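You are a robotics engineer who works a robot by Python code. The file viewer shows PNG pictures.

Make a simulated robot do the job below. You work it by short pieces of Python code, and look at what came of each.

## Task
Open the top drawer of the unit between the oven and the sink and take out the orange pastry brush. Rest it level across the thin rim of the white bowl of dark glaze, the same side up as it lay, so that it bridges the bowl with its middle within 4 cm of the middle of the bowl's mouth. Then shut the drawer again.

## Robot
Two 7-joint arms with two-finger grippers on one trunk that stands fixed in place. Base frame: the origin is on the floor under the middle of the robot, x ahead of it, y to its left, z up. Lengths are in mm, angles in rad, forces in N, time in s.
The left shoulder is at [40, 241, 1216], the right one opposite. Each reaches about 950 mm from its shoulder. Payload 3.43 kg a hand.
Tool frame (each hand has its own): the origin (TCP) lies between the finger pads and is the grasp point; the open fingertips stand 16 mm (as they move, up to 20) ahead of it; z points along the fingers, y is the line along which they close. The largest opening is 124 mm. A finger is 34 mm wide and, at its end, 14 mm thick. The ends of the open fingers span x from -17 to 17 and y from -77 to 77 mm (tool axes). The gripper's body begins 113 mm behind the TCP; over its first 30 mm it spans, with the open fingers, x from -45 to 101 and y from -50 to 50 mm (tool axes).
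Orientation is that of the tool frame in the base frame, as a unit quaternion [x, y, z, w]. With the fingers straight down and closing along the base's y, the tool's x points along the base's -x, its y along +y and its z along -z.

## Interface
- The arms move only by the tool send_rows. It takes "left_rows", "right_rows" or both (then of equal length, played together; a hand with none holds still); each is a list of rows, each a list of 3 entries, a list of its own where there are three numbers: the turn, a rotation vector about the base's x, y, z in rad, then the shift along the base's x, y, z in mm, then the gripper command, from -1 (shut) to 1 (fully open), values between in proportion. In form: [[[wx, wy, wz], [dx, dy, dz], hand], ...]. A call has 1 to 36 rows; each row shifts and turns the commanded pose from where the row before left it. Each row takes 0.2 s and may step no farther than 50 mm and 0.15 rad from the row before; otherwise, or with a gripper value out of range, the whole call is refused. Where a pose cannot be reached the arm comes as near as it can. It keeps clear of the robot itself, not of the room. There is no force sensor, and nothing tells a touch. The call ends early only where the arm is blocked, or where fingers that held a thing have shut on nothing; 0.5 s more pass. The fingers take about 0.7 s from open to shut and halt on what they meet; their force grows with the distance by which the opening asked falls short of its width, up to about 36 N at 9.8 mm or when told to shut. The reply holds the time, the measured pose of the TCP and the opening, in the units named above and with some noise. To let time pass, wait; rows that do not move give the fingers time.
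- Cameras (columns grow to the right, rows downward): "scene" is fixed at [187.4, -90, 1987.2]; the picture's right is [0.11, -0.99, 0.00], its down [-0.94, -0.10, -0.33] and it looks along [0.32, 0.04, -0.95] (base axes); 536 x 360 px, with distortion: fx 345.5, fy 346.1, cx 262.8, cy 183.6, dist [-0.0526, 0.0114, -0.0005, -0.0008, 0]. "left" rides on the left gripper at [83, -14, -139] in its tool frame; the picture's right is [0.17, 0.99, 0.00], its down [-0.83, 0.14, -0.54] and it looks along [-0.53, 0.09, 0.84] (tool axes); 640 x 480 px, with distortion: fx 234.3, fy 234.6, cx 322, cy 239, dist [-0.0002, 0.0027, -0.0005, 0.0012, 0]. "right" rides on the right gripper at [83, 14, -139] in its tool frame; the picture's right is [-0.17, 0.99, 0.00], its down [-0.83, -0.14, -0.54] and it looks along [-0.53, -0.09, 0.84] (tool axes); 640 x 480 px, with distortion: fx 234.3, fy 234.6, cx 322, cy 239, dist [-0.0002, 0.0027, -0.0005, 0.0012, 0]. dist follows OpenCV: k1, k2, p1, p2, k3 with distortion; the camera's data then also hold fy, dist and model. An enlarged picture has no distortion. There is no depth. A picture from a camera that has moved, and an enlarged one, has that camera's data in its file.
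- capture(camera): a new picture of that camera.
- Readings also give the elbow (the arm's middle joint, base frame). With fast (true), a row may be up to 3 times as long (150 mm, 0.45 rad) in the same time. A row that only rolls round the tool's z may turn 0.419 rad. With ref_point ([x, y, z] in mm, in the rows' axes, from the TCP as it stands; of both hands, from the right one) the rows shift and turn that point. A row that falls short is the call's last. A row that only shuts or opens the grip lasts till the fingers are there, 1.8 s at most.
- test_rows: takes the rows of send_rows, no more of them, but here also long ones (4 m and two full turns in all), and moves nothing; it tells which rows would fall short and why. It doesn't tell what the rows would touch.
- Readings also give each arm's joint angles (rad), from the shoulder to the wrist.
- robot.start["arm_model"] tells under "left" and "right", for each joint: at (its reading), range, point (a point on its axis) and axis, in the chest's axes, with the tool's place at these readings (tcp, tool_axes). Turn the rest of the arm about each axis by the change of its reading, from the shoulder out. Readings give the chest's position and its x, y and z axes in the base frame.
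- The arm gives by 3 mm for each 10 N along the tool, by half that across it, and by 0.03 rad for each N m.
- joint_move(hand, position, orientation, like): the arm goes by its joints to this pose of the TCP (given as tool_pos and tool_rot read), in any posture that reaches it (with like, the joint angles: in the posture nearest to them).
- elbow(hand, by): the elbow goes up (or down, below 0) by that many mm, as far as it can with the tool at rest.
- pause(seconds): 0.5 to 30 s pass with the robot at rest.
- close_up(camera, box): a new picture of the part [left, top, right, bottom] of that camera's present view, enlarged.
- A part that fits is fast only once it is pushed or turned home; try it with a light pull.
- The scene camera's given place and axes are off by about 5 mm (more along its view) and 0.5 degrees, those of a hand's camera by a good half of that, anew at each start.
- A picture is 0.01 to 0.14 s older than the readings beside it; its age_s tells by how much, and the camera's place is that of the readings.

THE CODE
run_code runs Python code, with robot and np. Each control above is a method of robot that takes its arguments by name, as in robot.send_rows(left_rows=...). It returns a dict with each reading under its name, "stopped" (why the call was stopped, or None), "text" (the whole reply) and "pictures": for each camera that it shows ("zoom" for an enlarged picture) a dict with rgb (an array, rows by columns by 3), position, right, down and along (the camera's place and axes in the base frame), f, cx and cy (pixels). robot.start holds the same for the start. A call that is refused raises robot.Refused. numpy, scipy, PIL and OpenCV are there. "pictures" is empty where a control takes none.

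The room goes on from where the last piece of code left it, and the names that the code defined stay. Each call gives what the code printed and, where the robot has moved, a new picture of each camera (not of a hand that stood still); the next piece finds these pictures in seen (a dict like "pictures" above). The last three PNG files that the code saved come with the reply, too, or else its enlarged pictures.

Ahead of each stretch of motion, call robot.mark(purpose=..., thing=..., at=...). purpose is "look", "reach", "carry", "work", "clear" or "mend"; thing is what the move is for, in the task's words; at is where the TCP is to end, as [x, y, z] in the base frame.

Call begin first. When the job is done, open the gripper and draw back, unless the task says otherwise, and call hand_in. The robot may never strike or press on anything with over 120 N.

Request:
begin()

```text
The code runs in /workdir/runs/start0.
time: 0.0
left_tool_pos: [320.9, 116.9, 1224.7]
left_tool_rot: [-0.001, 1.0, -0.002, 0.0]
left_grip_width: 123.8
left_joint angles: [2.149, 0.658, -1.388, 2.119, -1.658, 2.187, -2.337]
left_elbow: [295.1, 440.9, 1390.7]
right_tool_pos: [373.1, -185.7, 1150.4]
right_tool_rot: [0.001, 1.0, 0.001, 0.0]
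right_grip_width: 124.1
right_joint angles: [1.976, 0.859, -1.463, 2.171, -1.876, 2.182, -2.534]
right_elbow: [278.0, -496.9, 1319.7]
chest position: [-0.4, -0.2, 1215.2]
chest axes: [[1.0, 0.0, 0.0], [0.0, 1.0, 0.0], [0.0, 0.0, 1.0]]
at 0 s; pictures: scene, right, left
```

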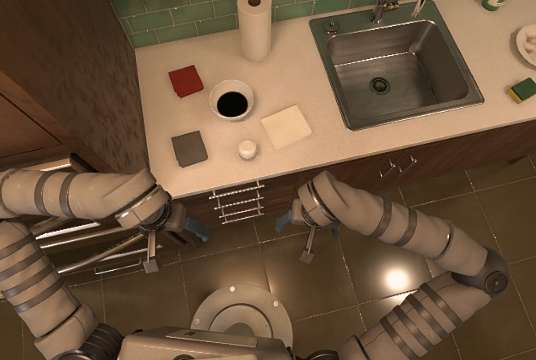

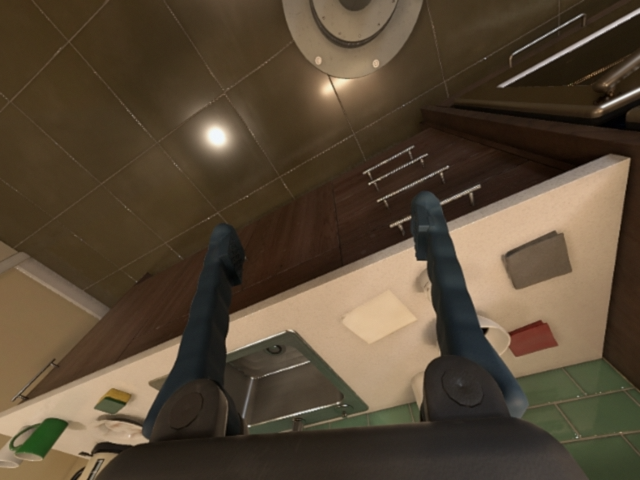

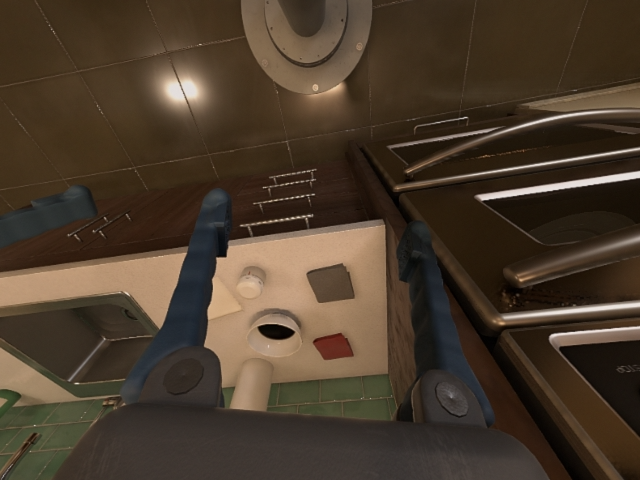

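```python
import json
from PIL import Image
s=robot.start
print(s.keys())
for k,p in s['pictures'].items():
    print(k,{a:b for a,b in p.items() if a!='rgb'})
print(json.dumps(s['arm_model']))
z1=robot.close_up(camera='scene',box=[160,140,310,240])
z2=robot.close_up(camera='scene',box=[180,60,290,135])
print(z1['pictures'].keys(), {a:b for a,b in z1['pictures']['zoom'].items() if a!='rgb'}, z1['pictures']['zoom']['rgb'].shape)
```

```text
dict_keys(['stopped', 'text', 'time', 'left_tool_pos', 'left_tool_rot', 'left_grip_width', 'left_joint angles', 'left_elbow', 'right_tool_pos', 'right_tool_rot', 'right_grip_width', 'right_joint angles', 'right_elbow', 'chest position', 'chest axes', 'pictures', 'arm_model'])
scene {'position': array([ 187.4,  -90. , 1987.2]), 'right': array([ 0.1105, -0.9939,  0.    ]), 'down': array([-0.9399, -0.1045, -0.3251]), 'along': array([ 0.3231,  0.0359, -0.9457]), 'f': 345.5, 'cx': 262.8, 'cy': 183.6, 'fy': 346.1, 'dist': array([-0.0526,  0.0114, -0.0005, -0.0008,  0.    ]), 'model': 'radial', 'age_s': 0.086}
right {'position': array([ 287.9, -171.3, 1289.7]), 'right': array([0.1656, 0.9862, 0.0022]), 'down': array([ 0.8303, -0.1407,  0.5392]), 'along': array([ 0.532 , -0.0874, -0.8422]), 'f': 234.3, 'cx': 322.0, 'cy': 239.0, 'fy': 234.6, 'dist': array([-0.0002,  0.0027, -0.0005,  0.0012,  0.    ]), 'model': 'radial', 'age_s': 0.08}
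left {'position': array([ 235.2,  103.7, 1365. ]), 'right': array([-0.1662,  0.9861, -0.003 ]), 'down': array([0.8314, 0.1418, 0.5371]), 'along': array([ 0.5302,  0.0869, -0.8434]), 'f': 234.3, 'cx': 322.0, 'cy': 239.0, 'fy': 234.6, 'dist': array([-0.0002,  0.0027, -0.0005,  0.0012,  0.    ]), 'model': 'radial', 'age_s': 0.09}
{"left": {"at": [2.14833, 0.65764, -1.38823, 2.11918, -1.65736, 2.18672, -2.337], "range": [[-1.15192, 2.96706], [-0.40143, 2.56563], [-2.56563, 2.56563], [0.03491, 2.51327], [-2.86234, 2.86234], [-2.86234, 2.86234], [-3.00197, 3.00197]], "point": [[40.0, 168.3, 0.0], [40.0, 241.2, 0.0], [112.9, 308.4, 47.5], [295.5, 440.8, 173.3], [319.7, 339.8, 212.3], [319.6, 117.5, 254.0], [319.6, 117.4, 199.0]], "axis": [[0.0, -1.0, 0.0], [-0.546, 0.0, 0.8378], [-0.663, -0.6113, -0.4321], [0.6299, -0.1437, -0.7633], [0.0005, 0.9828, -0.1846], [0.6231, 0.6023, 0.4989], [0.0004, 0.0016, 1.0]], "slides": [false, false, false, false, false, false, false], "tcp": [319.5, 117.1, 9.0], "tool_axes": [[-1.0, -0.0016, 0.0004], [-0.0016, 1.0, -0.0016], [-0.0004, -0.0016, -1.0]]}, "right": {"at": [1.97589, 0.85835, -1.46276, 2.17154, -1.87571, 2.18114, -2.53457], "range": [[-1.15192, 2.96706], [-0.40143, 2.56563], [-2.56563, 2.56563], [0.03491, 2.51327], [-2.86234, 2.86234], [-2.86234, 2.86234], [-3.00197, 3.00197]], "point": [[40.0, -168.4, 0.0], [40.0, -241.3, 0.0], [106.0, -324.4, 28.3], [280.3, -498.2, 106.7], [328.1, -403.6, 139.6], [372.4, -185.5, 180.5], [372.4, -185.4, 125.5]], "axis": [[0.0, -1.0, 0.0], [0.3941, 0.0, -0.9191], [0.6007, -0.7568, 0.2576], [-0.4668, -0.0705, 0.8815], [0.1958, 0.9638, 0.1807], [-0.493, 0.7127, -0.4991], [-0.0005, 0.0012, -1.0]], "slides": [false, false, false, false, false, false, false], "tcp": [372.3, -185.2, -64.5], "tool_axes": [[-1.0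, 0.0017, 0.0005], [0.0017, 1.0, 0.0012], [-0.0005, 0.0012, -1.0]]}}
dict_keys(['zoom']) {'position': array([ 187.4,  -90. , 1987.2]), 'right': array([ 0.1105, -0.9939,  0.    ]), 'down': array([-0.9399, -0.1045, -0.3251]), 'along': array([ 0.3231,  0.0359, -0.9457]), 'f': 1228.5, 'cx': 367.5, 'cy': 155.6, 'age_s': 0.086} (357, 536, 3)
at 0 s; pictures: 002_zoom.png, 003_zoom.png
```

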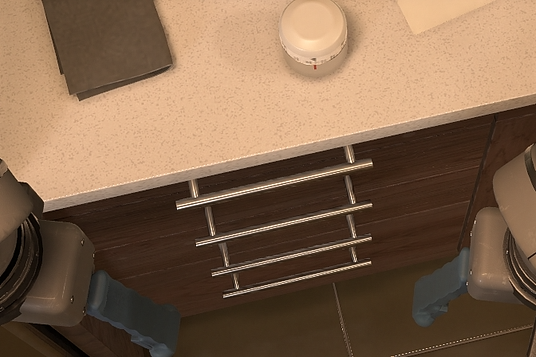

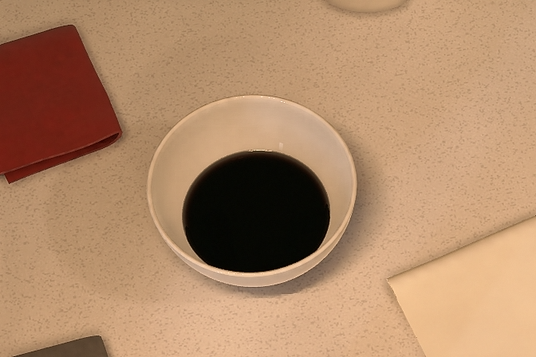

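```python
z3=robot.close_up(camera='left',box=[220,150,340,240])
z4=robot.close_up(camera='right',box=[350,135,500,247])
z5=robot.close_up(camera='left',box=[225,290,325,365])
for z in (z2,z3,z4,z5):
    print({a:b for a,b in z['pictures']['zoom'].items() if a!='rgb'}, z['pictures']['zoom']['rgb'].shape)
```

```text
{'position': array([ 187.4,  -90. , 1987.2]), 'right': array([ 0.1105, -0.9939,  0.    ]), 'down': array([-0.9399, -0.1045, -0.3251]), 'along': array([ 0.3231,  0.0359, -0.9457]), 'f': 1626.9, 'cx': 400.0, 'cy': 585.9, 'age_s': 0.086} (357, 536, 3)
{'position': array([ 235.2,  103.7, 1365. ]), 'right': array([-0.1662,  0.9861, -0.003 ]), 'down': array([0.8314, 0.1418, 0.5371]), 'along': array([ 0.5302,  0.0869, -0.8434]), 'f': 1248.4, 'cx': 544.1, 'cy': 473.9, 'age_s': 0.09} (480, 640, 3)
{'position': array([ 287.9, -171.3, 1289.7]), 'right': array([0.1656, 0.9862, 0.0022]), 'down': array([ 0.8303, -0.1407,  0.5392]), 'along': array([ 0.532 , -0.0874, -0.8422]), 'f': 1003.0, 'cx': -119.6, 'cy': 444.9, 'age_s': 0.08} (480, 640, 3)
{'position': array([ 235.2,  103.7, 1365. ]), 'right': array([-0.1662,  0.9861, -0.003 ]), 'down': array([0.8314, 0.1418, 0.5371]), 'along': array([ 0.5302,  0.0869, -0.8434]), 'f': 1496.5, 'cx': 620.8, 'cy': -325.4, 'age_s': 0.09} (480, 640, 3)
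at 0 s; pictures: 004_zoom.png, 005_zoom.png, 006_zoom.png
```

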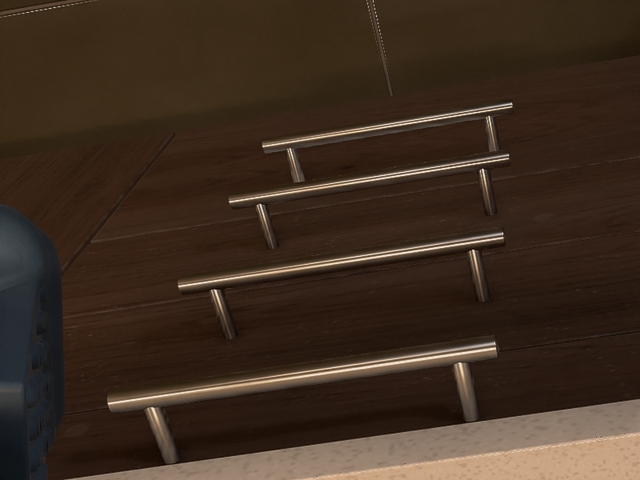

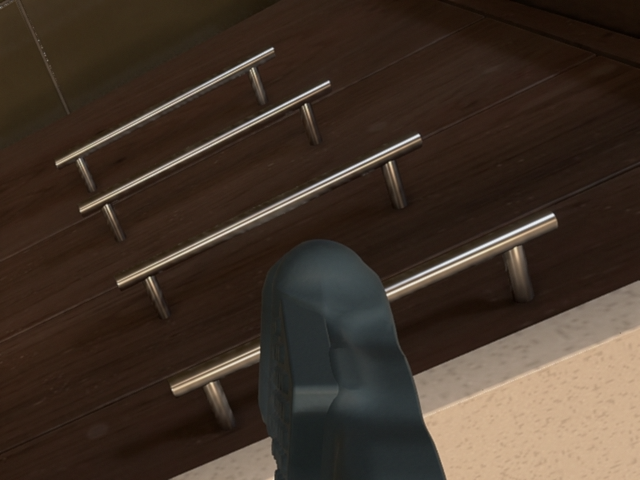

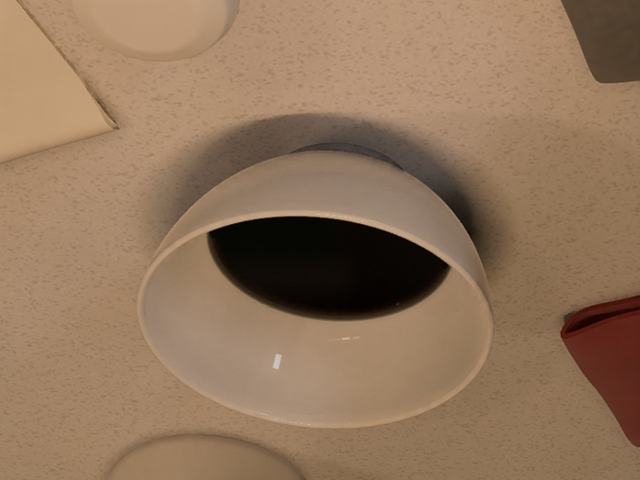

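```python
import cv2
from scipy.spatial.transform import Rotation as Rot
from scipy.optimize import least_squares
np.set_printoptions(precision=2,suppress=True)
def Z(z): return z['pictures']['zoom']
def ray(p,u,v):
    if 'dist' in p:
        K=np.array([[p['f'],0,p['cx']],[0,p['fy'],p['cy']],[0,0,1]])
        x,y=cv2.undistortPoints(np.array([[[u,v]]],float),K,np.array(p['dist']))[0,0]
    else:
        x=(u-p['cx'])/p['f'];y=(v-p['cy'])/p['f']
    d=x*p['right']+y*p['down']+p['along']
    return np.array(p['position'],float),d/np.linalg.norm(d)
def proj(p,X):
    X=np.atleast_2d(X).astype(float)-p['position']
    c=np.stack([X@p['right'],X@p['down'],X@p['along']],1)
    if 'dist' in p:
        K=np.array([[p['f'],0,p['cx']],[0,p['fy'],p['cy']],[0,0,1]])
        return cv2.projectPoints(c,np.zeros(3),np.zeros(3),K,np.array(p['dist']))[0][:,0]
    return np.stack([c[:,0]/c[:,2]*p['f']+p['cx'],c[:,1]/c[:,2]*p['f']+p['cy']],1)
def tri(*obs):
    A=np.zeros((3,3));b=np.zeros(3);rs=[]
    for p,u,v in obs:
        o,d=ray(p,u,v);M=np.eye(3)-np.outer(d,d);A+=M;b+=M@o;rs.append((o,M))
    X=np.linalg.solve(A,b)
    return X,np.array([np.linalg.norm(M@(X-o)) for o,M in rs])
def onz(p,u,v,z):
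    o,d=ray(p,u,v);return o+d*(z-o[2])/d[2]
def onx(p,u,v,x):
    o,d=ray(p,u,v);return o+d*(x-o[0])/d[0]
print('h1 L',tri((Z(z1),177,205.5),(Z(z3),496,347),(Z(z4),555,221)))
print('h1 R',tri((Z(z1),372,163),(Z(z3),109,403),(Z(z4),172,387)))
print('h2 L',tri((Z(z1),196,243),(Z(z3),503,238),(Z(z4),421,140)))
print('h2 R',tri((Z(z1),372,204),(Z(z3),179,287),(Z(z4),118,283)))
print('post L base',tri((Z(z3),471,419),(Z(z4),524,298)))
print('post R base',tri((Z(z3),171,461),(Z(z4),228,427)))
P=s['pictures']
print('counter corner',tri((P['left'],385,225),(P['right'],630,159)))
print('grey cloth corner',tri((P['scene'],171,137),(P['left'],354,298),(P['right'],572,271)))
print('cream corner',tri((P['scene'],276,149),(P['right'],389,290)))
print('cream corner',tri((Z(z2),388,279),(Z(z5),118,127)))
rimS=[(147,190),(160,143),(200,108),(255,95),(310,111),(345,146),(357,187),(343,229),(305,262),(250,276),(198,263),(162,230)]
rimL=[(138,305),(160,254),(220,220),(290,210),(370,219),(440,250),(482,292),(494,330),(475,376),(420,413),(340,428),(250,415),(180,378),(147,340)]
def res(q):
    r=[]
    for p,pts in((Z(z2),rimS),(Z(z5),rimL)):
        for u,v in pts:
            X=onz(p,u,v,q[2]);r.append(np.hypot(X[0]-q[0],X[1]-q[1])-q[3])
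    return r
o=least_squares(res,[800,80,980,70]);print(o.x,np.array(res(o.x)))
```

```text
h1 L (array([513.45, 130.02, 815.79]), array([6.84, 5.41, 1.7 ]))
h1 R (array([574.94, -57.41, 821.08]), array([7.15, 4.73, 2.55]))
h2 L (array([512.96, 129.01, 675.05]), array([7.36, 5.25, 2.4 ]))
h2 R (array([574.58, -57.87, 681.47]), array([6.85, 4.42, 2.75]))
post L base (array([552.06, 118.13, 819.38]), array([0.02, 0.02]))
post R base (array([602.15, -30.39, 822.25]), array([1.11, 1.11]))
counter corner (array([457.42, 278.48, 919.09]), array([0.29, 0.29]))
grey cloth corner (array([678.54, 271.63, 927.97]), array([8.18, 8.88, 2.77]))
cream corner (array([686.16, -82.7 , 908.68]), array([2.77, 2.77]))
cream corner (array([782.06, -20.87, 926.07]), array([7.5, 7.5]))
[817.37  78.31 983.44  74.45] [ 8.01  9.42  7.71  4.14 -2.25 -6.63 -7.38 -7.99 -7.02 -3.21  0.28  3.63
  6.45  7.38  6.29  3.85  1.27 -2.44 -5.41 -6.9  -8.4  -6.77 -3.03  0.64
  3.11  5.25]
at 0 s; pictures: none, as the robot has not moved
```

```python
z6=robot.close_up(camera='left',box=[320,170,440,260])
z7=robot.close_up(camera='right',box=[520,110,640,200])
z8=robot.close_up(camera='scene',box=[110,160,230,280])
```

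```text
at 0 s; pictures: 007_zoom.png, 008_zoom.png, 009_zoom.png
```

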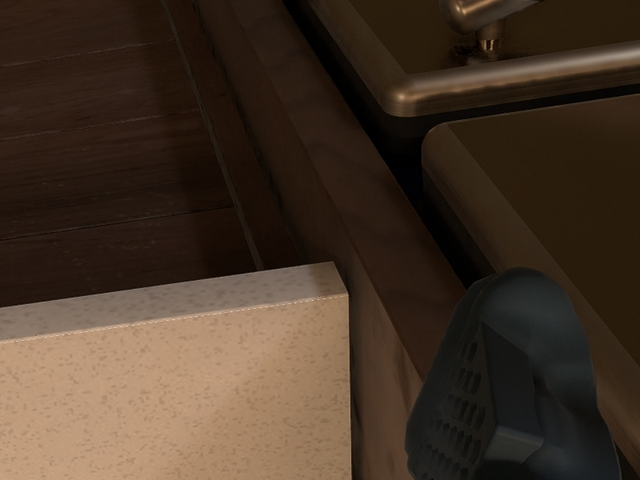

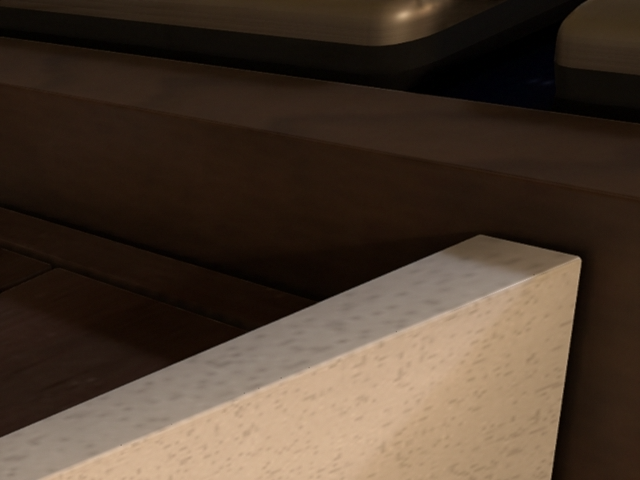

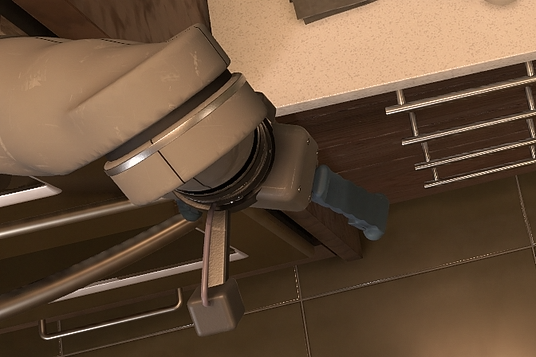

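```python
hL,e=tri((Z(z3),496,347),(Z(z4),555,221));print(hL,e)
hR,e=tri((Z(z3),109,403),(Z(z4),172,387));print(hR,e)
ct,e=tri((Z(z6),348,292),(Z(z7),581,258));print('counter top',ct,e)
cb,e=tri((Z(z6),333,262),(Z(z7),480,235));print('counter bottom',cb,e)
dc,e=tri((Z(z6),235,207),(Z(z7),54,267));print('drawer corner',dc,e)
for p,a,b in((P['left'],(385,225),(0,277)),(P['right'],(630,159),(0,417)),(Z(z1),(45,202),(535,93))):
    A=onz(p,*a,ct[2]);B=onz(p,*b,ct[2]);print(A,B,np.degrees(np.arctan2(B[0]-A[0],A[1]-B[1])))
print(np.degrees(np.arctan2(hR[0]-hL[0],hL[1]-hR[1])))
ang=np.radians(18.2)
n=np.array([np.cos(ang),np.sin(ang),0]);t=np.array([-np.sin(ang),np.cos(ang),0]);up=np.array([0,0,1.])
K_=np.stack([n,t,up])
for k,X in dict(hL=hL,hR=hR,ct=ct,cb=cb,dc=dc,pL=np.array([552.06,118.13,819.38]),pR=np.array([602.15,-30.39,822.25]),bowl=np.array([817,78,983.])).items(): print(k,K_@X)
def ont(p,u,v,tt):
    o,d=ray(p,u,v);return o+d*(tt-o@t)/(d@t)
def onn(p,u,v,nn):
    o,d=ray(p,u,v);return o+d*(nn-o@n)/(d@n)
print('oven side front edge',K_@ont(Z(z7),400,155,ct@t),K_@ont(Z(z7),10,85,ct@t))
print('oven door corner',K_@tri((Z(z6),400,97),(Z(z7),405,14))[0])
print('drawer right edge',K_@onn(P['right'],340,240,562),K_@onn(Z(z3),92,240,562))
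```

```text
[510.28 124.66 820.83] [0.97 0.97]
[571.36 -60.62 823.71] [0.62 0.62]
counter top [456.48 278.8  918.64] [0.16 0.16]
counter bottom [457.06 279.03 890.24] [0.65 0.65]
drawer corner [502.9  270.77 743.12] [0.34 0.34]
[457.31 278.6  918.64] [ 764.63 -631.8   918.64] 18.653065218643885
[457.94 279.2  918.64] [ 1072.52 -1466.75   918.64] 19.392220099003392
[475.84 236.67 918.64] [ 631.39 -198.44  918.64] 19.671757198826167
18.24645021966082
hL [523.69 -40.95 820.83]
hR [ 523.84 -236.04  823.71]
ct [520.72 122.28 918.64]
cb [521.35 122.31 890.24]
dc [562.31 100.15 743.12]
pL [561.34 -60.21 819.38]
pR [ 562.53 -216.94  822.25]
bowl [ 800.49 -181.08  983.  ]
oven side front edge [499.82 122.28 862.94] [501.35 122.28 687.94]
oven door corner [487.09 172.11 803.56]
drawer right edge [ 562.   -373.63  734.2 ] [ 562.   -374.36  463.29]
at 0 s; pictures: none, as the robot has not moved
```

```python
from scipy.spatial.transform import Slerp
ang=np.radians(18.5)
n=np.array([np.cos(ang),np.sin(ang),0]);t=np.array([-np.sin(ang),np.cos(ang),0]);K_=np.stack([n,t,up])
H=(hL+hR)/2+np.array([1,1.5,-1]);print(H,K_@H)
AM=s['arm_model'];CH=np.array(s['chest position'])
def fk(hand,q):
    m=AM[hand];R=np.eye(3);p=np.zeros(3);pts=[]
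    for i in range(7):
        a=np.array(m['axis'][i]);a/=np.linalg.norm(a);c=np.array(m['point'][i])
        pts.append(R@c+p+CH)
        Ri=Rot.from_rotvec(a*(q[i]-m['at'][i])).as_matrix()
        p=R@(c-Ri@c)+p;R=R@Ri
    return R@np.array(m['tcp'])+p+CH,R@np.array(m['tool_axes']).T,np.array(pts)
def pose(r,h): return np.array(r[h+'_tool_pos'],float),Rot.from_quat(r[h+'_tool_rot'])
def g(w): return float(np.clip(-1+2*w/124,-1,1))
def rows_from(p0,R0,ps,Rs,gs):
    rows=[]
    for p,R,gg in zip(ps,Rs,gs):
        rows.append([[float(x) for x in (R*R0.inv()).as_rotvec()],[float(x) for x in p-p0],float(gg)]);p0,R0=p,R
    return rows
def bez(C,u):
    C=[np.array(c,float) for c in C]
    while len(C)>1: C=[a*(1-u)+b*u for a,b in zip(C[:-1],C[1:])]
    return C[0]
def prof(N,a=0.2,b=0.25):
    x=(np.arange(N)+.5)/N;v=np.minimum(1,np.minimum((x+.02)/a,(1-x+.02)/b));return np.cumsum(v)/v.sum()
def curve(p0,R0,C,R1,g0,g1,N,rend=1.0,rstart=0.0,a=.2,b=.25):
    uu=np.linspace(0,1,400);Q=np.array([bez([p0]+list(C),u) for u in uu]);L=np.r_[0,np.cumsum(np.linalg.norm(np.diff(Q,axis=0),axis=1))]
    f=prof(N,a,b);ps=[np.array([np.interp(x*L[-1],L,Q[:,k]) for k in range(3)]) for x in f]
    w=(R1*R0.inv()).as_rotvec();fr=np.clip((f-rstart)/(rend-rstart),0,1)
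    Rs=[Rot.from_rotvec(w*x)*R0 for x in fr];gs=[g0+(g1-g0)*x for x in fr]
    return rows_from(p0,R0,ps,Rs,gs),ps,Rs
def mx(rows): return max(np.linalg.norm(r[0]) for r in rows),max(np.linalg.norm(r[1]) for r in rows)
def Rh(th,psi):
    th=np.radians(th);z=n*np.cos(th)-up*np.sin(th);y=n*np.sin(th)+up*np.cos(th)
    return Rot.from_rotvec(y*np.radians(psi))*Rot.from_matrix(np.stack([np.cross(y,z),y,z],1))
p0,R0=pose(s,'right')
for th,psi in((25,0),(25,20),(30,30),(35,0)):
    R1=Rh(th,psi);zz=R1.as_matrix()[:,2]
    rows,ps,Rs=curve(p0,R0,[H-zz*180,H-zz*60],R1,1,g(44),18,rend=.95)
    rows+=[[[0,0,0],list(zz*60),g(44)]]+[[[0,0,0],list(-n*40),-1]]*10
    print(th,psi,mx(rows[:18]),robot.test_rows(right_rows=rows))
```

```text
[541.82  33.52 821.27] [ 524.46 -140.13  821.27]
25 0 (np.float64(0.11722845457994661), np.float64(27.012436050926233)) {'stopped': None, 'text': 'right hand would fall short: row 7, 8, 9, 10, 11, 12, 13, 14, 15, 16, 17, 18, 19, 20, 21, 22, 23, 24, 25, 26, 27, 28, 29 (row 7: joint 4 at its end (1 is at the shoulder); short by 8.0 mm and 0.035 rad; no clear posture reaches the last pose from here; it does with the tool turned by [0.105, 0.035, 0.244] rad about the base axes)', 'right hand would fall short': 'row 7, 8, 9, 10, 11, 12, 13, 14, 15, 16, 17, 18, 19, 20, 21, 22, 23, 24, 25, 26, 27, 28, 29 (row 7: joint 4 at its end (1 is at the shoulder); short by 8.0 mm and 0.035 rad; no clear posture reaches the last pose from here; it does with the tool turned by [0.105, 0.035, 0.244] rad about the base axes)', 'pictures': {}}
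25 20 (np.float64(0.10825279794263143), np.float64(26.36997002686937)) {'stopped': None, 'text': 'right hand would fall short: row 13, 14, 15, 16, 17, 18, 19, 20, 21, 22, 23, 24, 25, 26, 27, 28, 29 (row 13: joint 5 at its end (1 is at the shoulder); short by 24.0 mm and 0.105 rad; another posture of the arm reaches the last pose)', 'right hand would fall short': 'row 13, 14, 15, 16, 17, 18, 19, 20, 21, 22, 23, 24, 25, 26, 27, 28, 29 (row 13: joint 5 at its end (1 is at the shoulder); short by 24.0 mm and 0.105 rad; another posture of the arm reaches the last pose)', 'pictures': {}}
30 30 (np.float64(0.10269485975540923), np.float64(26.099535902741763)) {'stopped': None, 'text': 'every row is in reach', 'every row is in reach': '', 'pictures': {}}
35 0 (np.float64(0.11007782857426687), np.float64(26.41515973223409)) {'stopped': None, 'text': 'right hand would fall short: row 11, 12, 13, 14, 15, 16, 17, 18, 19, 20, 21, 22, 23, 24, 25, 26, 27, 28, 29 (row 11: joint 4, 5 at its end (1 is at the shoulder); short by 3.0 mm and 0.017 rad; no clear posture reaches the last pose from here; it does with the tool turned by [0.314, -0.279, 0.297] rad about the base axes)', 'right hand would fall short': 'row 11, 12, 13, 14, 15, 16, 17, 18, 19, 20, 21, 22, 23, 24, 25, 26, 27, 28, 29 (row 11: joint 4, 5 at its end (1 is at the shoulder); short by 3.0 mm and 0.017 rad; no clear posture reaches the last pose from here; it does with the tool turned by [0.314, -0.279, 0.297] rad about the base axes)', 'pictures': {}}
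at 0 s; pictures: scene
```

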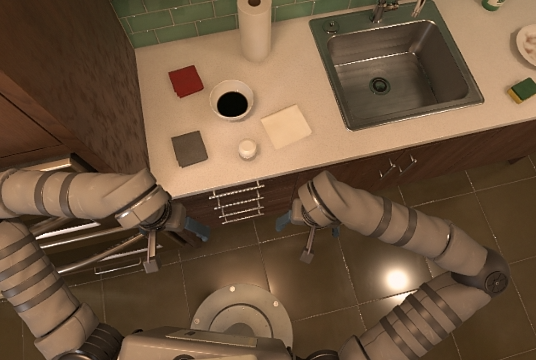

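```python
for th,psi in((25,30),(25,25),(20,30),(28,25),(30,22),(20,35)):
    R1=Rh(th,psi);zz=R1.as_matrix()[:,2]
    rows,ps,Rs=curve(p0,R0,[H-zz*170,H-zz*65],R1,1,g(44),16,rend=.95)
    rows+=[[[0,0,0],list(zz*65),g(44)]]+[[[0,0,0],list(-n*40),-1]]*10
    print(th,psi,mx(rows[:16]),robot.test_rows(right_rows=rows)['text'])
print(np.array(ps)@K_.T)
```

```text
25 30 (np.float64(0.1184314186893198), np.float64(29.250367184740227)) every row is in reach
25 25 (np.float64(0.11992130590717263), np.float64(29.204212494751182)) every row is in reach
20 30 (np.float64(0.12166044294247928), np.float64(29.614337230876146)) every row is in reach
28 25 (np.float64(0.11797222736183273), np.float64(28.995922060586935)) every row is in reach
30 22 (np.float64(0.11763839661758767), np.float64(28.862559435478133)) right hand would fall short: row 12, 13, 14, 15, 16, 17, 18, 19, 20, 21, 22, 23, 24, 25, 26, 27 (row 12: joint 5 at its end (1 is at the shoulder); short by 6.0 mm and 0.017 rad; another posture of the arm reaches the last pose)
20 35 (np.float64(0.12025697665794938), np.float64(29.702636826063355)) every row is in reach
[[ 297.38 -293.06 1143.35]
 [ 302.96 -289.82 1127.74]
 [ 311.81 -284.64 1103.65]
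 [ 322.19 -278.5  1076.51]
 [ 332.96 -272.04 1049.59]
 [ 344.19 -265.21 1022.96]
 [ 355.95 -257.94  996.67]
 [ 368.34 -250.16  970.82]
 [ 381.49 -241.75  945.55]
 [ 395.57 -232.58  921.06]
 [ 410.81 -222.44  897.68]
 [ 427.54 -211.03  875.97]
 [ 445.32 -198.58  857.74]
 [ 459.79 -188.18  846.78]
 [ 469.78 -180.87  841.38]
 [ 474.42 -177.42  839.48]]
at 0 s; pictures: scene
```

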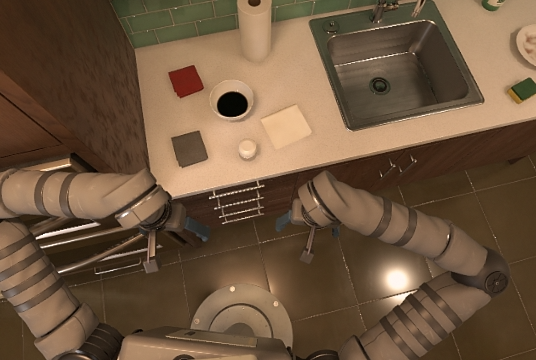

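```python
RH=Rh(25,27);zz=RH.as_matrix()[:,2]
rows,ps,Rs=curve(p0,R0,[H-zz*170,H-zz*60],RH,1,g(42),16,rend=.95)
tt=robot.test_rows(right_rows=rows+[[[0,0,0],list(zz*58),g(42)]]+[[[0,0,0],list(-n*40),-1]]*10)['text'];print(tt)
if tt.startswith('every'):
    robot.mark(purpose='reach',thing='handle of the top drawer',at=list(H))
    r=robot.send_rows(right_rows=rows);print(r['text'])
```

```text
every row is in reach
time: 3.7
left_tool_pos: [320.9, 116.9, 1224.7]
left_tool_rot: [-0.001, 1.0, -0.002, 0.0]
left_grip_width: 123.8
left_joint angles: [2.149, 0.658, -1.388, 2.119, -1.658, 2.187, -2.337]
left_elbow: [295.1, 440.9, 1390.7]
right_tool_pos: [505.1, -8.7, 844.9]
right_tool_rot: [0.376, 0.739, 0.54, 0.145]
right_grip_width: 41.6
right_joint angles: [0.195, 0.565, -0.747, 2.03, -2.812, 0.651, -1.471]
right_elbow: [125.9, -417.8, 907.8]
right joints allow a turn about the tool's z of: [2.443, -1.571]
chest position: [-0.4, -0.2, 1215.2]
chest axes: [[1.0, -0.0001, 0.0], [0.0001, 1.0, 0.0], [0.0, 0.0, 1.0]]
at 4 s; pictures: scene, right
```

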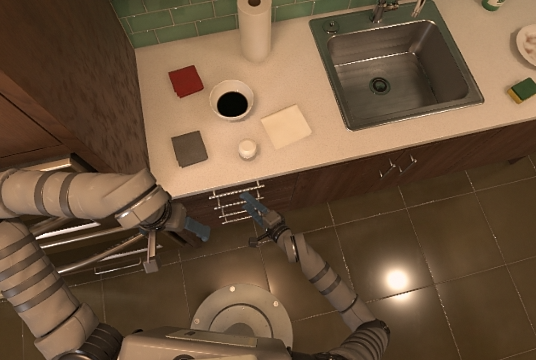

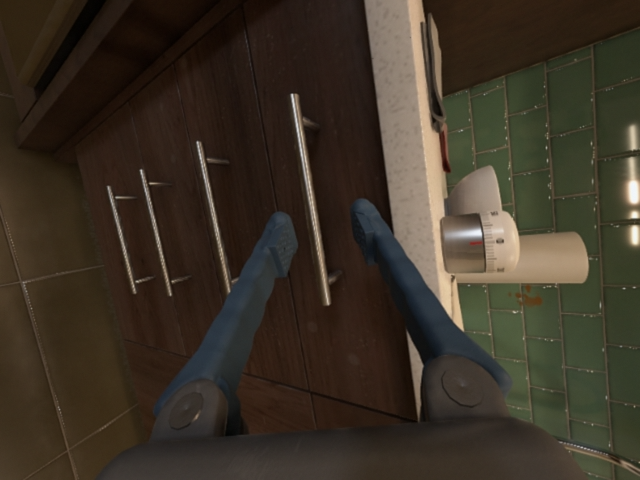

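```python
pr1=seen['right']
print(proj(pr1,[hL,hR]))
a,e=tri((pr1,294.5,94),(Z(z3),496,347),(Z(z4),555,221));print(K_@a,e)
b,e=tri((pr1,327,305),(Z(z3),109,403),(Z(z4),172,387));print(K_@b,e)
z9=robot.close_up(camera='right',box=[410,150,570,290])
z10=robot.close_up(camera='left',box=[200,160,340,265])
z11=robot.close_up(camera='scene',box=[195,160,305,250])
```

```text
[[304.85  87.58]
 [338.62 301.84]]
[528.46 -42.39 809.57] [2.81 2.46 4.04]
[ 527.75 -242.19  811.37] [3.89 2.04 4.71]
at 4 s; pictures: 025_zoom.png, 026_zoom.png, 027_zoom.png
```

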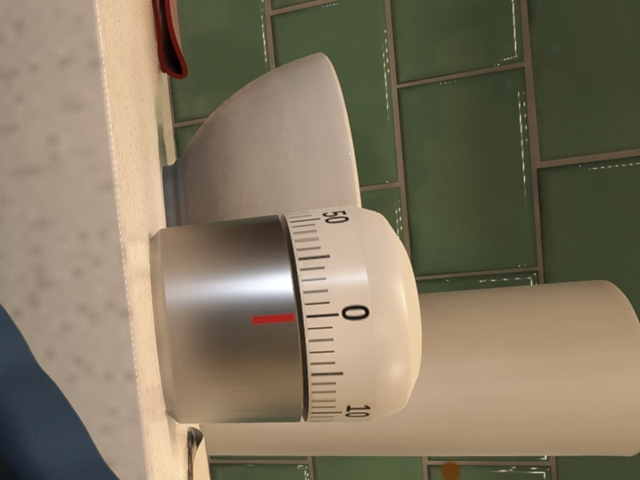

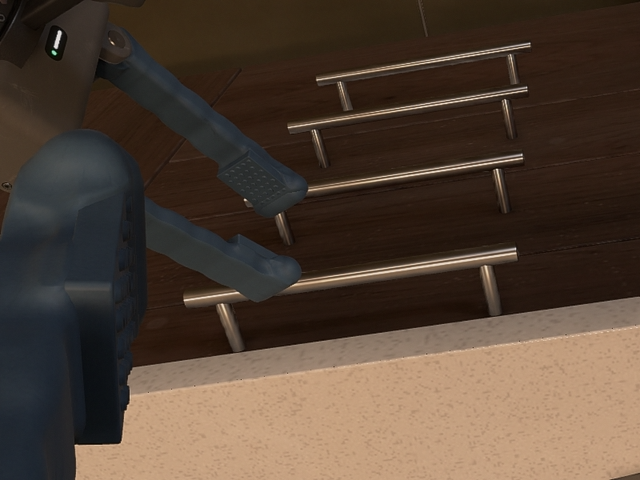

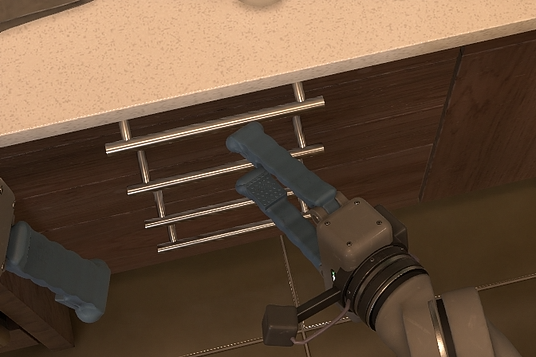

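```python
VIEW={}  # name -> (picture, camera, station)
def addv(name,p,cam,st): VIEW[name]=(p,cam,st)
addv('z1',Z(z1),'scene','S');addv('z2',Z(z2),'scene','S');addv('z11',Z(z11),'scene','S');addv('S',P['scene'],'scene','S')
for k,z in(('z3',z3),('z5',z5),('z6',z6),('z10',z10)): addv(k,Z(z),'left','L0')
for k,z in(('z4',z4),('z7',z7)): addv(k,Z(z),'right','R0')
addv('L0',P['left'],'left','L0');addv('R0',P['right'],'right','R0')
addv('pr1',pr1,'right','R1');addv('z9',Z(z9),'right','R1')
OBS={'hL':[('z1',177,205.5),('z3',496,347),('z4',555,221),('pr1',294.5,94)],
'hR':[('z1',372,163),('z3',109,403),('z4',172,387),('pr1',327,305)],
'h2L':[('z1',196,243),('z3',503,238),('z4',421,140),('pr1',198.5,141.5)],
'h2R':[('z1',372,204),('z3',179,287),('z4',118,283)],
'h3L':[('z1',211,273),('z3',509,157),('z4',330,84),('pr1',141.5,169.5)],
'h3R':[('z1',372,237),('z3',229,202),('z4',80,210),('pr1',170,296)],
'h4L':[('z1',223,295),('z3',512,105),('z4',274,51),('pr1',109,186)],
'h4R':[('z1',371,262),('z3',263,147),('z4',56,163),('pr1',134.5,293.5)],
'ct':[('z6',348,292),('z7',581,258)],'cb':[('z6',333,262),('z7',480,235)],'dc':[('z6',235,207),('z7',54,267)],
'cream':[('z2',388,279),('z5',118,127)],
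'tipU':[('pr1',361,199),('z10',301,270),('z11',229,138)],
'tipD':[('pr1',280,212),('z10',308,188),('z11',238,182)]}
def corr(p,c):
    A=np.stack([p['right'],p['down'],p['along']],1);B=A@Rot.from_rotvec(c[3:]).as_matrix()
    q=dict(p);q['position']=p['position']+A@c[:3];q['right'],q['down'],q['along']=B.T;return q
pR1,RR1=pose(r,'right')
def extra(X,V):
    e=[(X[a+'L'][2]-X[a+'R'][2])/.7 for a in('h','h2','h3','h4')]
    for sd in 'LR':
        for a in('h2','h3','h4'): e+=list((X[a+sd][:2]-X['h'+sd][:2])/1.)
    u=RR1.inv().apply(X['tipU']-pR1);d=RR1.inv().apply(X['tipD']-pR1)
    e+=[(u[1]+d[1])/3,u[0]/4,d[0]/4,(u[2]-19)/3,(d[2]-19)/3]
    return e
def BA(extra):
    cams=['scene','left','right'];sts=sorted({v[2] for v in VIEW.values()}-{'S'});names=list(OBS)
    sig=np.r_[[4,4,8,.007,.007,.007],[2.5,2.5,3,.004,.004,.004]*2,[.7,.7,.7,.002,.002,.002]*len(sts)]
    X0=np.array([tri(*[(VIEW[v][0],a,b) for v,a,b in OBS[k]])[0] for k in names]);nc=len(sig)
    def un(x):
        c=(x[:nc]*sig).reshape(-1,6);X=dict(zip(names,x[nc:].reshape(-1,3)))
        V={k:corr(p,c[cams.index(cam)]+(0 if st=='S' else c[3+sts.index(st)])) for k,(p,cam,st) in VIEW.items()}
        return c,X,V
    def f(x):
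        c,X,V=un(x);e=list(x[:nc])
        for k in names:
            for v,a,b in OBS[k]: e+=list((proj(V[v],X[k])[0]-[a,b])/((1.3 if 'dist' not in V[v] else .8)*(4 if k.startswith('tip') else 1)))
        return np.array(e+extra(X,V))
    o=least_squares(f,np.r_[np.zeros(nc),X0.ravel()]);c,X,V=un(o.x)
    print('cost',o.cost,len(o.fun)-len(o.x));print(o.x[:nc].reshape(-1,6))
    return dict(zip(cams,c[:3])),X,V
CC,XX,VV=BA(extra)
for k,X in XX.items(): print(k,X,K_@X)
print(RR1.inv().apply(XX['tipU']-pR1),RR1.inv().apply(XX['tipD']-pR1))
def res(q):
    return [np.hypot(*(onz(VV[k],u,v,q[2])[:2]-q[:2]))-q[3] for k,pts in(('z2',rimS),('z5',rimL)) for u,v in pts]
o=least_squares(res,[800,80,980,70]);print(o.x,np.array(res(o.x)))
bw=o.x;circ=np.array([[bw[0]+bw[3]*np.cos(a),bw[1]+bw[3]*np.sin(a),bw[2]] for a in np.radians([90,110,130,150,170])]);print(proj(VV['z9'],circ))
```

```text
cost 24.42248691701358 69
[[ 0.77  0.07  0.6  -0.39  0.81  1.03]
 [ 0.17 -0.17  0.79 -0.    0.94 -0.26]
 [-0.39 -0.06  1.95  1.18 -0.39  0.85]
 [ 0.05 -0.05  0.18 -0.    0.47 -0.13]
 [-0.78  0.15 -0.18  0.4  -0.72  0.15]
 [ 0.67 -0.16  0.63  0.19  0.52  0.27]]
hL [516.88 128.14 805.  ] [530.83 -42.49 805.  ]
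hR [581.17 -61.52 804.84] [ 531.62 -242.75  804.84]
h2L [516.94 127.99 659.88] [530.84 -42.65 659.88]
h2R [581.36 -61.44 660.  ] [ 531.82 -242.74  660.  ]
h3L [516.55 127.98 513.29] [530.46 -42.54 513.29]
h3R [581.65 -62.06 513.43] [ 531.9  -243.41  513.43]
h4L [516.79 127.65 389.04] [530.59 -42.93 389.04]
h4R [581.56 -61.83 389.11] [ 531.89 -243.17  389.11]
ct [463.03 286.62 904.24] [530.05 124.89 904.24]
cb [463.32 286.84 875.17] [530.39 125.   875.17]
dc [510.08 279.01 723.6 ] [572.25 102.74 723.6 ]
cream [791.18 -25.77 911.35] [ 742.12 -275.48  911.35]
tipU [520.71  15.41 865.09] [ 498.69 -150.61  865.09]
tipD [497.72   7.5  811.63] [ 474.38 -150.81  811.63]
[10.5  27.77 18.72] [ 10.14 -30.95  19.06]
[820.27  74.87 977.62  74.42] [ 0.06  0.44  0.02 -0.02 -1.37 -1.22  0.67  0.65 -0.1  -0.11 -1.07 -1.74
 -0.2   0.63  0.82  0.32  0.53  0.06  0.02  0.37 -0.08  0.51  1.2   0.66
 -0.61 -0.46]
[[320.08  63.21]
 [326.74  48.6 ]
 [336.04  53.42]
 [347.06  80.57]
 [358.17 129.02]]
at 4 s; pictures: none, as the robot has not moved
```

```python
OBS['tipU']=OBS['tipU'][1:];OBS['tipD']=OBS['tipD'][1:]
def toolpt(p,u,v,pp,RR,x=None,z=None):
    o,d=ray(p,u,v);o=RR.inv().apply(o-pp);d=RR.inv().apply(d)
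    return o+d*((x-o[0])/d[0] if x is not None else (z-o[2])/d[2])
CC,XX,VV=BA(extra)
for k,X in XX.items(): print(k,X,K_@X)
print(RR1.inv().apply(XX['tipU']-pR1),RR1.inv().apply(XX['tipD']-pR1))
for p in(pr1,VV['pr1']): print(toolpt(p,361,199,pR1,RR1,z=18),toolpt(p,280,212,pR1,RR1,z=18))
o=least_squares(res,[800,80,980,70]);print(o.x,np.array(res(o.x)))
Hc=(XX['hL']+XX['hR'])/2;print(Hc,RR1.inv().apply(Hc-pR1))
```

```text
cost 22.44949735779069 65
[[ 0.78  0.14  0.72 -0.42  0.74  1.01]
 [ 0.16 -0.27  0.7  -0.02  0.98 -0.29]
 [-0.11 -0.4   1.61  1.07 -0.37  0.88]
 [ 0.04 -0.07  0.16 -0.01  0.49 -0.15]
 [-0.79  0.28 -0.12  0.33 -0.74  0.25]
 [ 0.76 -0.39  0.49  0.2   0.55  0.19]]
hL [515.67 128.18 806.77] [529.69 -42.07 806.77]
hR [579.81 -60.92 806.59] [ 530.52 -241.75  806.59]
h2L [515.73 128.01 662.17] [529.7  -42.25 662.17]
h2R [579.99 -60.87 662.28] [ 530.7  -241.76  662.28]
h3L [515.37 128.01 516.03] [529.35 -42.14 516.03]
h3R [580.28 -61.46 516.17] [ 530.79 -242.41  516.17]
h4L [515.62 127.67 392.2 ] [529.49 -42.53 392.2 ]
h4R [580.21 -61.22 392.26] [ 530.8  -242.16  392.26]
ct [461.77 285.96 906.06] [528.64 124.66 906.06]
cb [462.08 286.2  877.07] [529.02 124.78 877.07]
dc [508.8  278.47 725.91] [570.86 102.63 725.91]
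cream [789.67 -25.38 912.43] [ 740.81 -274.64  912.43]
tipU [521.66  13.83 863.08] [ 499.1  -152.41  863.08]
tipD [498.44   6.21 812.1 ] [ 474.65 -152.27  812.1 ]
[ 8.35 26.12 18.99] [  8.83 -30.4   18.44]
[12.74 29.65 18.  ] [ 12.42 -31.07  18.  ]
[13.99 29.21 18.  ] [ 13.95 -29.44  18.  ]
[818.73  75.04 978.54  74.26] [ 0.06  0.46  0.03 -0.03 -1.38 -1.23  0.67  0.65 -0.1  -0.12 -1.08 -1.74
 -0.19  0.64  0.83  0.33  0.54  0.06  0.01  0.36 -0.08  0.51  1.2   0.66
 -0.61 -0.46]
[547.74  33.63 806.68] [ -5.97 -11.97  69.94]
at 4 s; pictures: none, as the robot has not moved
```

```python
ang=np.radians(18.75)
n=np.array([np.cos(ang),np.sin(ang),0]);t=np.array([-np.sin(ang),np.cos(ang),0]);K_=np.stack([n,t,up])
for k,a,b in(('L0',(385,225),(0,277)),('R0',(630,159),(0,417)),('z1',(45,202),(535,93))):
    A=onz(VV[k],*a,906);B=onz(VV[k],*b,906);print(np.degrees(np.arctan2(B[0]-A[0],A[1]-B[1])))
HG=Hc-1.5*n+np.array([0,0,1.])
rows,ps,Rs=curve(pR1,RR1,[HG-zz*35,HG],RH,g(42),g(42),6,a=.3,b=.5)
print(robot.test_rows(right_rows=rows+[[[0,0,0],list(-n*40),-1]]*10)['text'])
robot.mark(purpose='reach',thing='handle of the top drawer',at=list(HG))
r=robot.send_rows(right_rows=rows);print(r['text'])
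za=robot.close_up(camera='right',box=[240,160,400,320])
zb=robot.close_up(camera='left',box=[200,160,340,265])
```

```text
18.761650787588312
19.007547139262584
19.231807604000284
every row is in reach
time: 5.2
left_tool_pos: [320.9, 116.9, 1224.7]
left_tool_rot: [-0.001, 1.0, -0.002, 0.0]
left_grip_width: 123.8
left_joint angles: [2.149, 0.658, -1.389, 2.119, -1.658, 2.187, -2.337]
left_elbow: [295.1, 440.9, 1390.7]
right_tool_pos: [545.2, 35.4, 807.5]
right_tool_rot: [0.377, 0.739, 0.539, 0.145]
right_grip_width: 41.6
right_joint angles: [0.284, 0.422, -0.812, 1.796, -2.789, 0.569, -1.51]
right_elbow: [159.0, -370.1, 893.3]
right joints allow a turn about the tool's z of: [2.094, -1.571]
chest position: [-0.3, -0.2, 1215.2]
chest axes: [[1.0, 0.0, 0.0], [0.0, 1.0, 0.0], [0.0, 0.0, 1.0]]
at 5 s; pictures: scene, right, 030_zoom.png, 031_zoom.png
```

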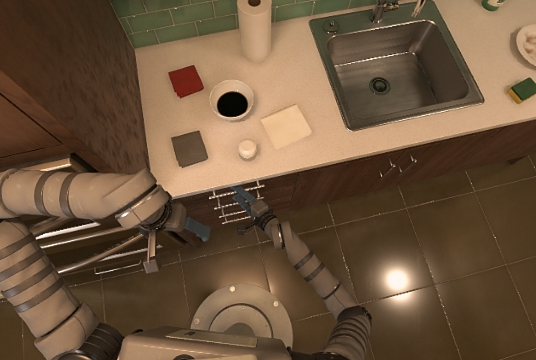

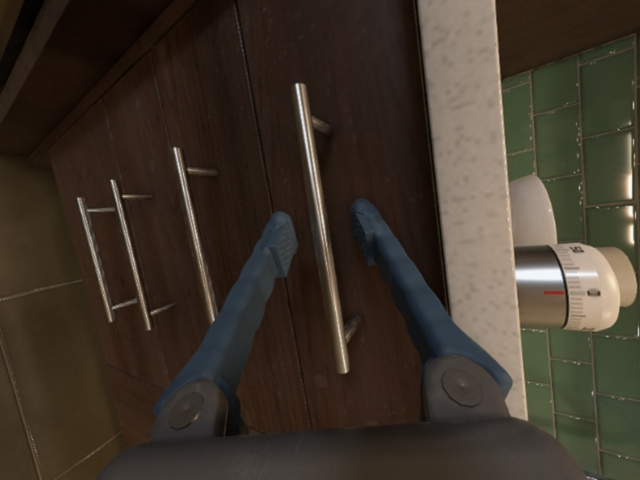

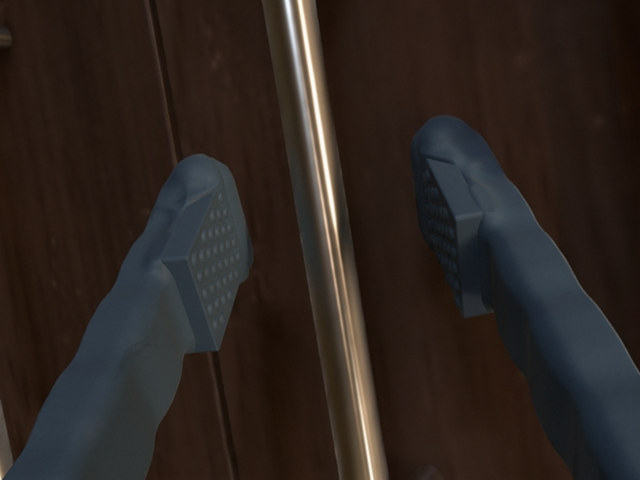

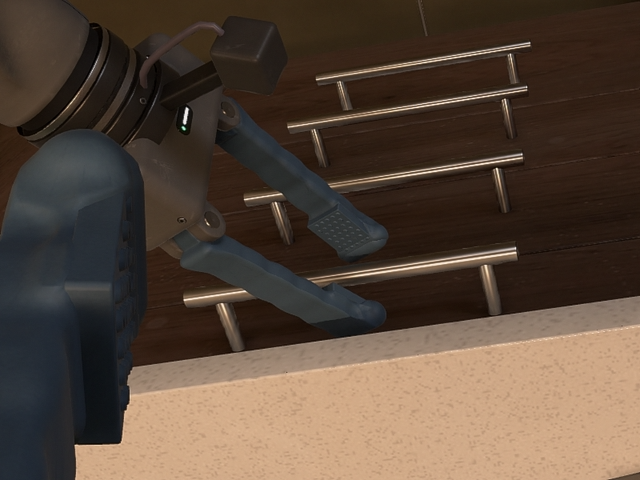

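```python
pr2=seen['right'];rg=r
robot.mark(purpose='work',thing='top drawer',at=list(HG-280*n))
r=robot.send_rows(right_rows=[[[0,0,0],[0,0,0],-1]]);print(r['right_grip_width'],r['right_tool_pos'])
if 6<r['right_grip_width']<18:
    rows,ps,Rs=curve(HG,RH,[HG-280*n],RH,-1,-1,16,a=.3,b=.35);print(mx(rows))
    r=robot.send_rows(right_rows=rows);print(r['text'])
```

```text
12.3 [543.8, 34.4, 807.0]
(np.float64(0.0), np.float64(24.45160619607041))
time: 10.2
left_tool_pos: [321.3, 116.8, 1224.6]
left_tool_rot: [-0.001, 1.0, -0.002, 0.0]
left_grip_width: 123.8
left_joint angles: [2.149, 0.658, -1.388, 2.119, -1.658, 2.187, -2.337]
left_elbow: [295.1, 440.9, 1390.7]
right_tool_pos: [281.1, -56.7, 805.6]
right_tool_rot: [0.375, 0.74, 0.538, 0.149]
right_grip_width: 12.3
right_joint angles: [-0.689, 0.511, -0.38, 2.349, -2.601, 0.463, -2.079]
right_elbow: [-145.0, -407.8, 945.9]
right joints allow a turn about the tool's z of: [2.269, -1.222]
chest position: [0.0, -0.3, 1215.2]
chest axes: [[1.0, 0.0, -0.0003], [0.0, 1.0, 0.0], [0.0003, 0.0, 1.0]]
at 10 s; pictures: scene, right
```

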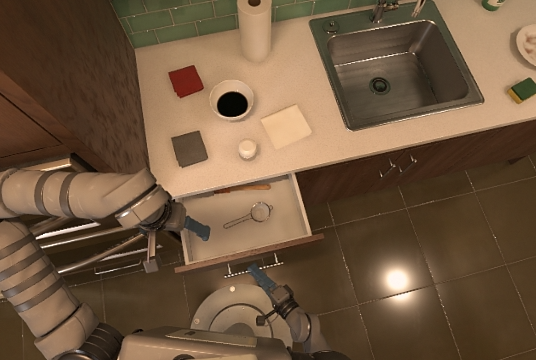

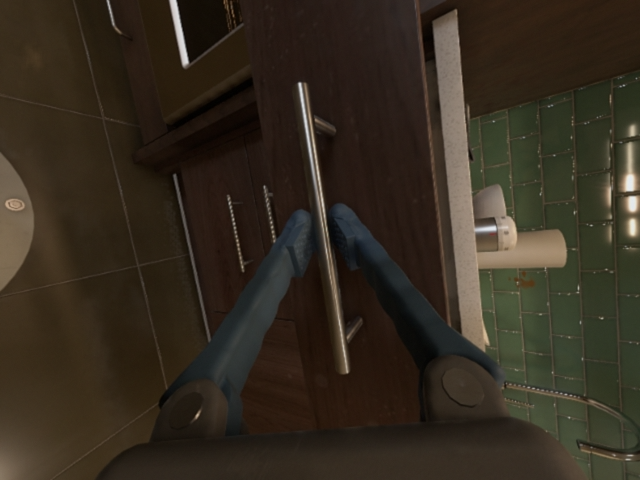

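```python
zc=robot.close_up(camera='scene',box=[170,160,330,270])
zd=robot.close_up(camera='left',box=[160,90,400,270])
```

```text
at 10 s; pictures: 036_zoom.png, 037_zoom.png
```

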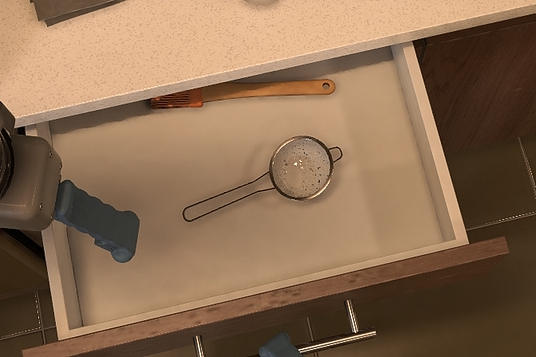

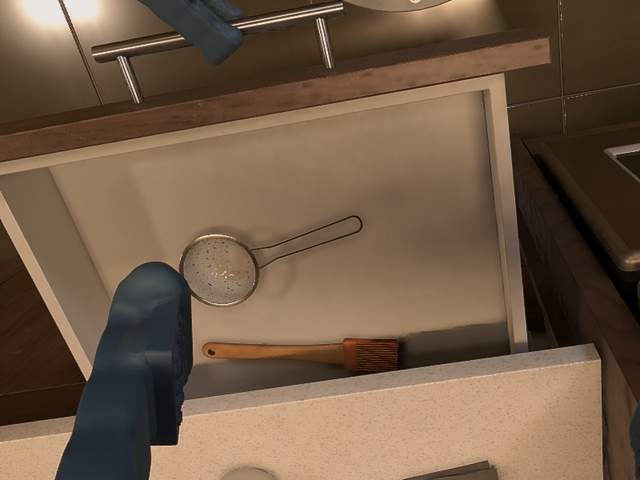

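```python
ze=robot.close_up(camera='scene',box=[198,160,288,220])
zf=robot.close_up(camera='left',box=[220,182,327,262])
r280=r
def CZ(z,cam): return corr(Z(z),CC[cam])
for nm,a,b in(('hole',(326,87),(211,351)),('collar front',(202,106),(344,339)),('bristle front',(150,109),(398,339)),('box corner',(58,341),(503,73)),('front corner',(22,352),(550,64))):
    X,e=tri((CZ(zc,'scene'),*a),(CZ(zd,'left'),*b));print(nm,X,K_@X,e)
print(robot.test_rows(right_rows=[[[0,0,0],list(-n*10),-1]]*20)['text'])
```

```text
hole [586.22 -74.21 778.31] [ 531.26 -258.71  778.31] [0.06 0.06]
collar front [550.94  63.25 772.98] [ 542.03 -117.2   772.98] [0.12 0.12]
bristle front [539.95 120.05 776.38] [549.88 -59.88 776.38] [0.81 0.81]
box corner [272.06 162.68 849.95] [309.92  66.6  849.95] [0.14 0.14]
front corner [258.84 193.87 857.89] [307.42 100.38 857.89] [1.52 1.52]
every row is in reach
at 10 s; pictures: scene, 038_zoom.png, 039_zoom.png
```

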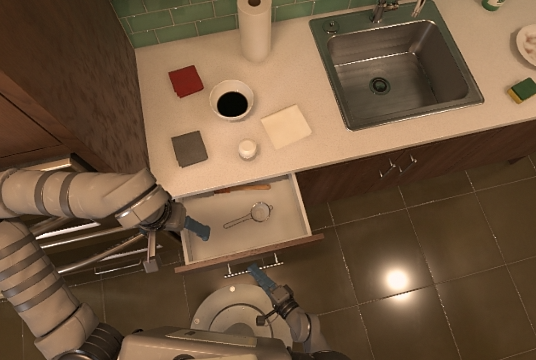

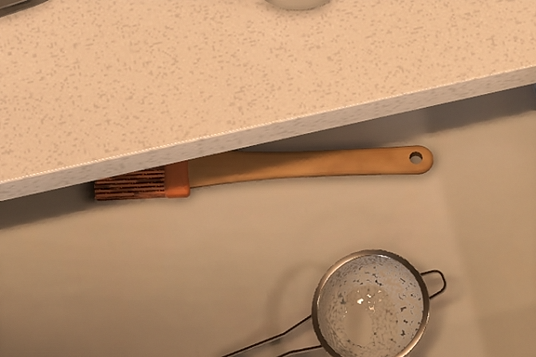

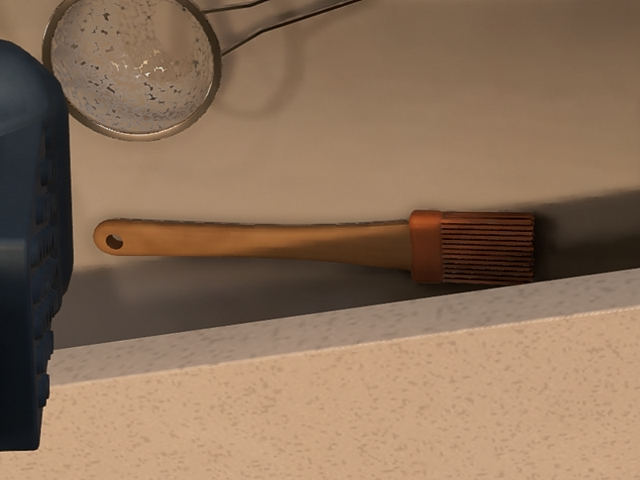

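```python
zg=robot.close_up(camera='right',box=[340,20,560,380])
im=Z(zg)['rgb'];print(im.shape)
Image.fromarray((255*(im/255.)**.55).astype(np.uint8)).resize((im.shape[1]*2,im.shape[0]*2)).save('a.png')
zh=robot.close_up(camera='right',box=[390,110,490,210])
im=Z(zh)['rgb'];Image.fromarray((255*(im/255.)**.55).astype(np.uint8)).save('b.png')
print(K_@Z(zg)['position'])
```

```text
(480, 640, 3)
[ 106.5  -132.99  886.7 ]
at 10 s; pictures: a.png, b.png
```

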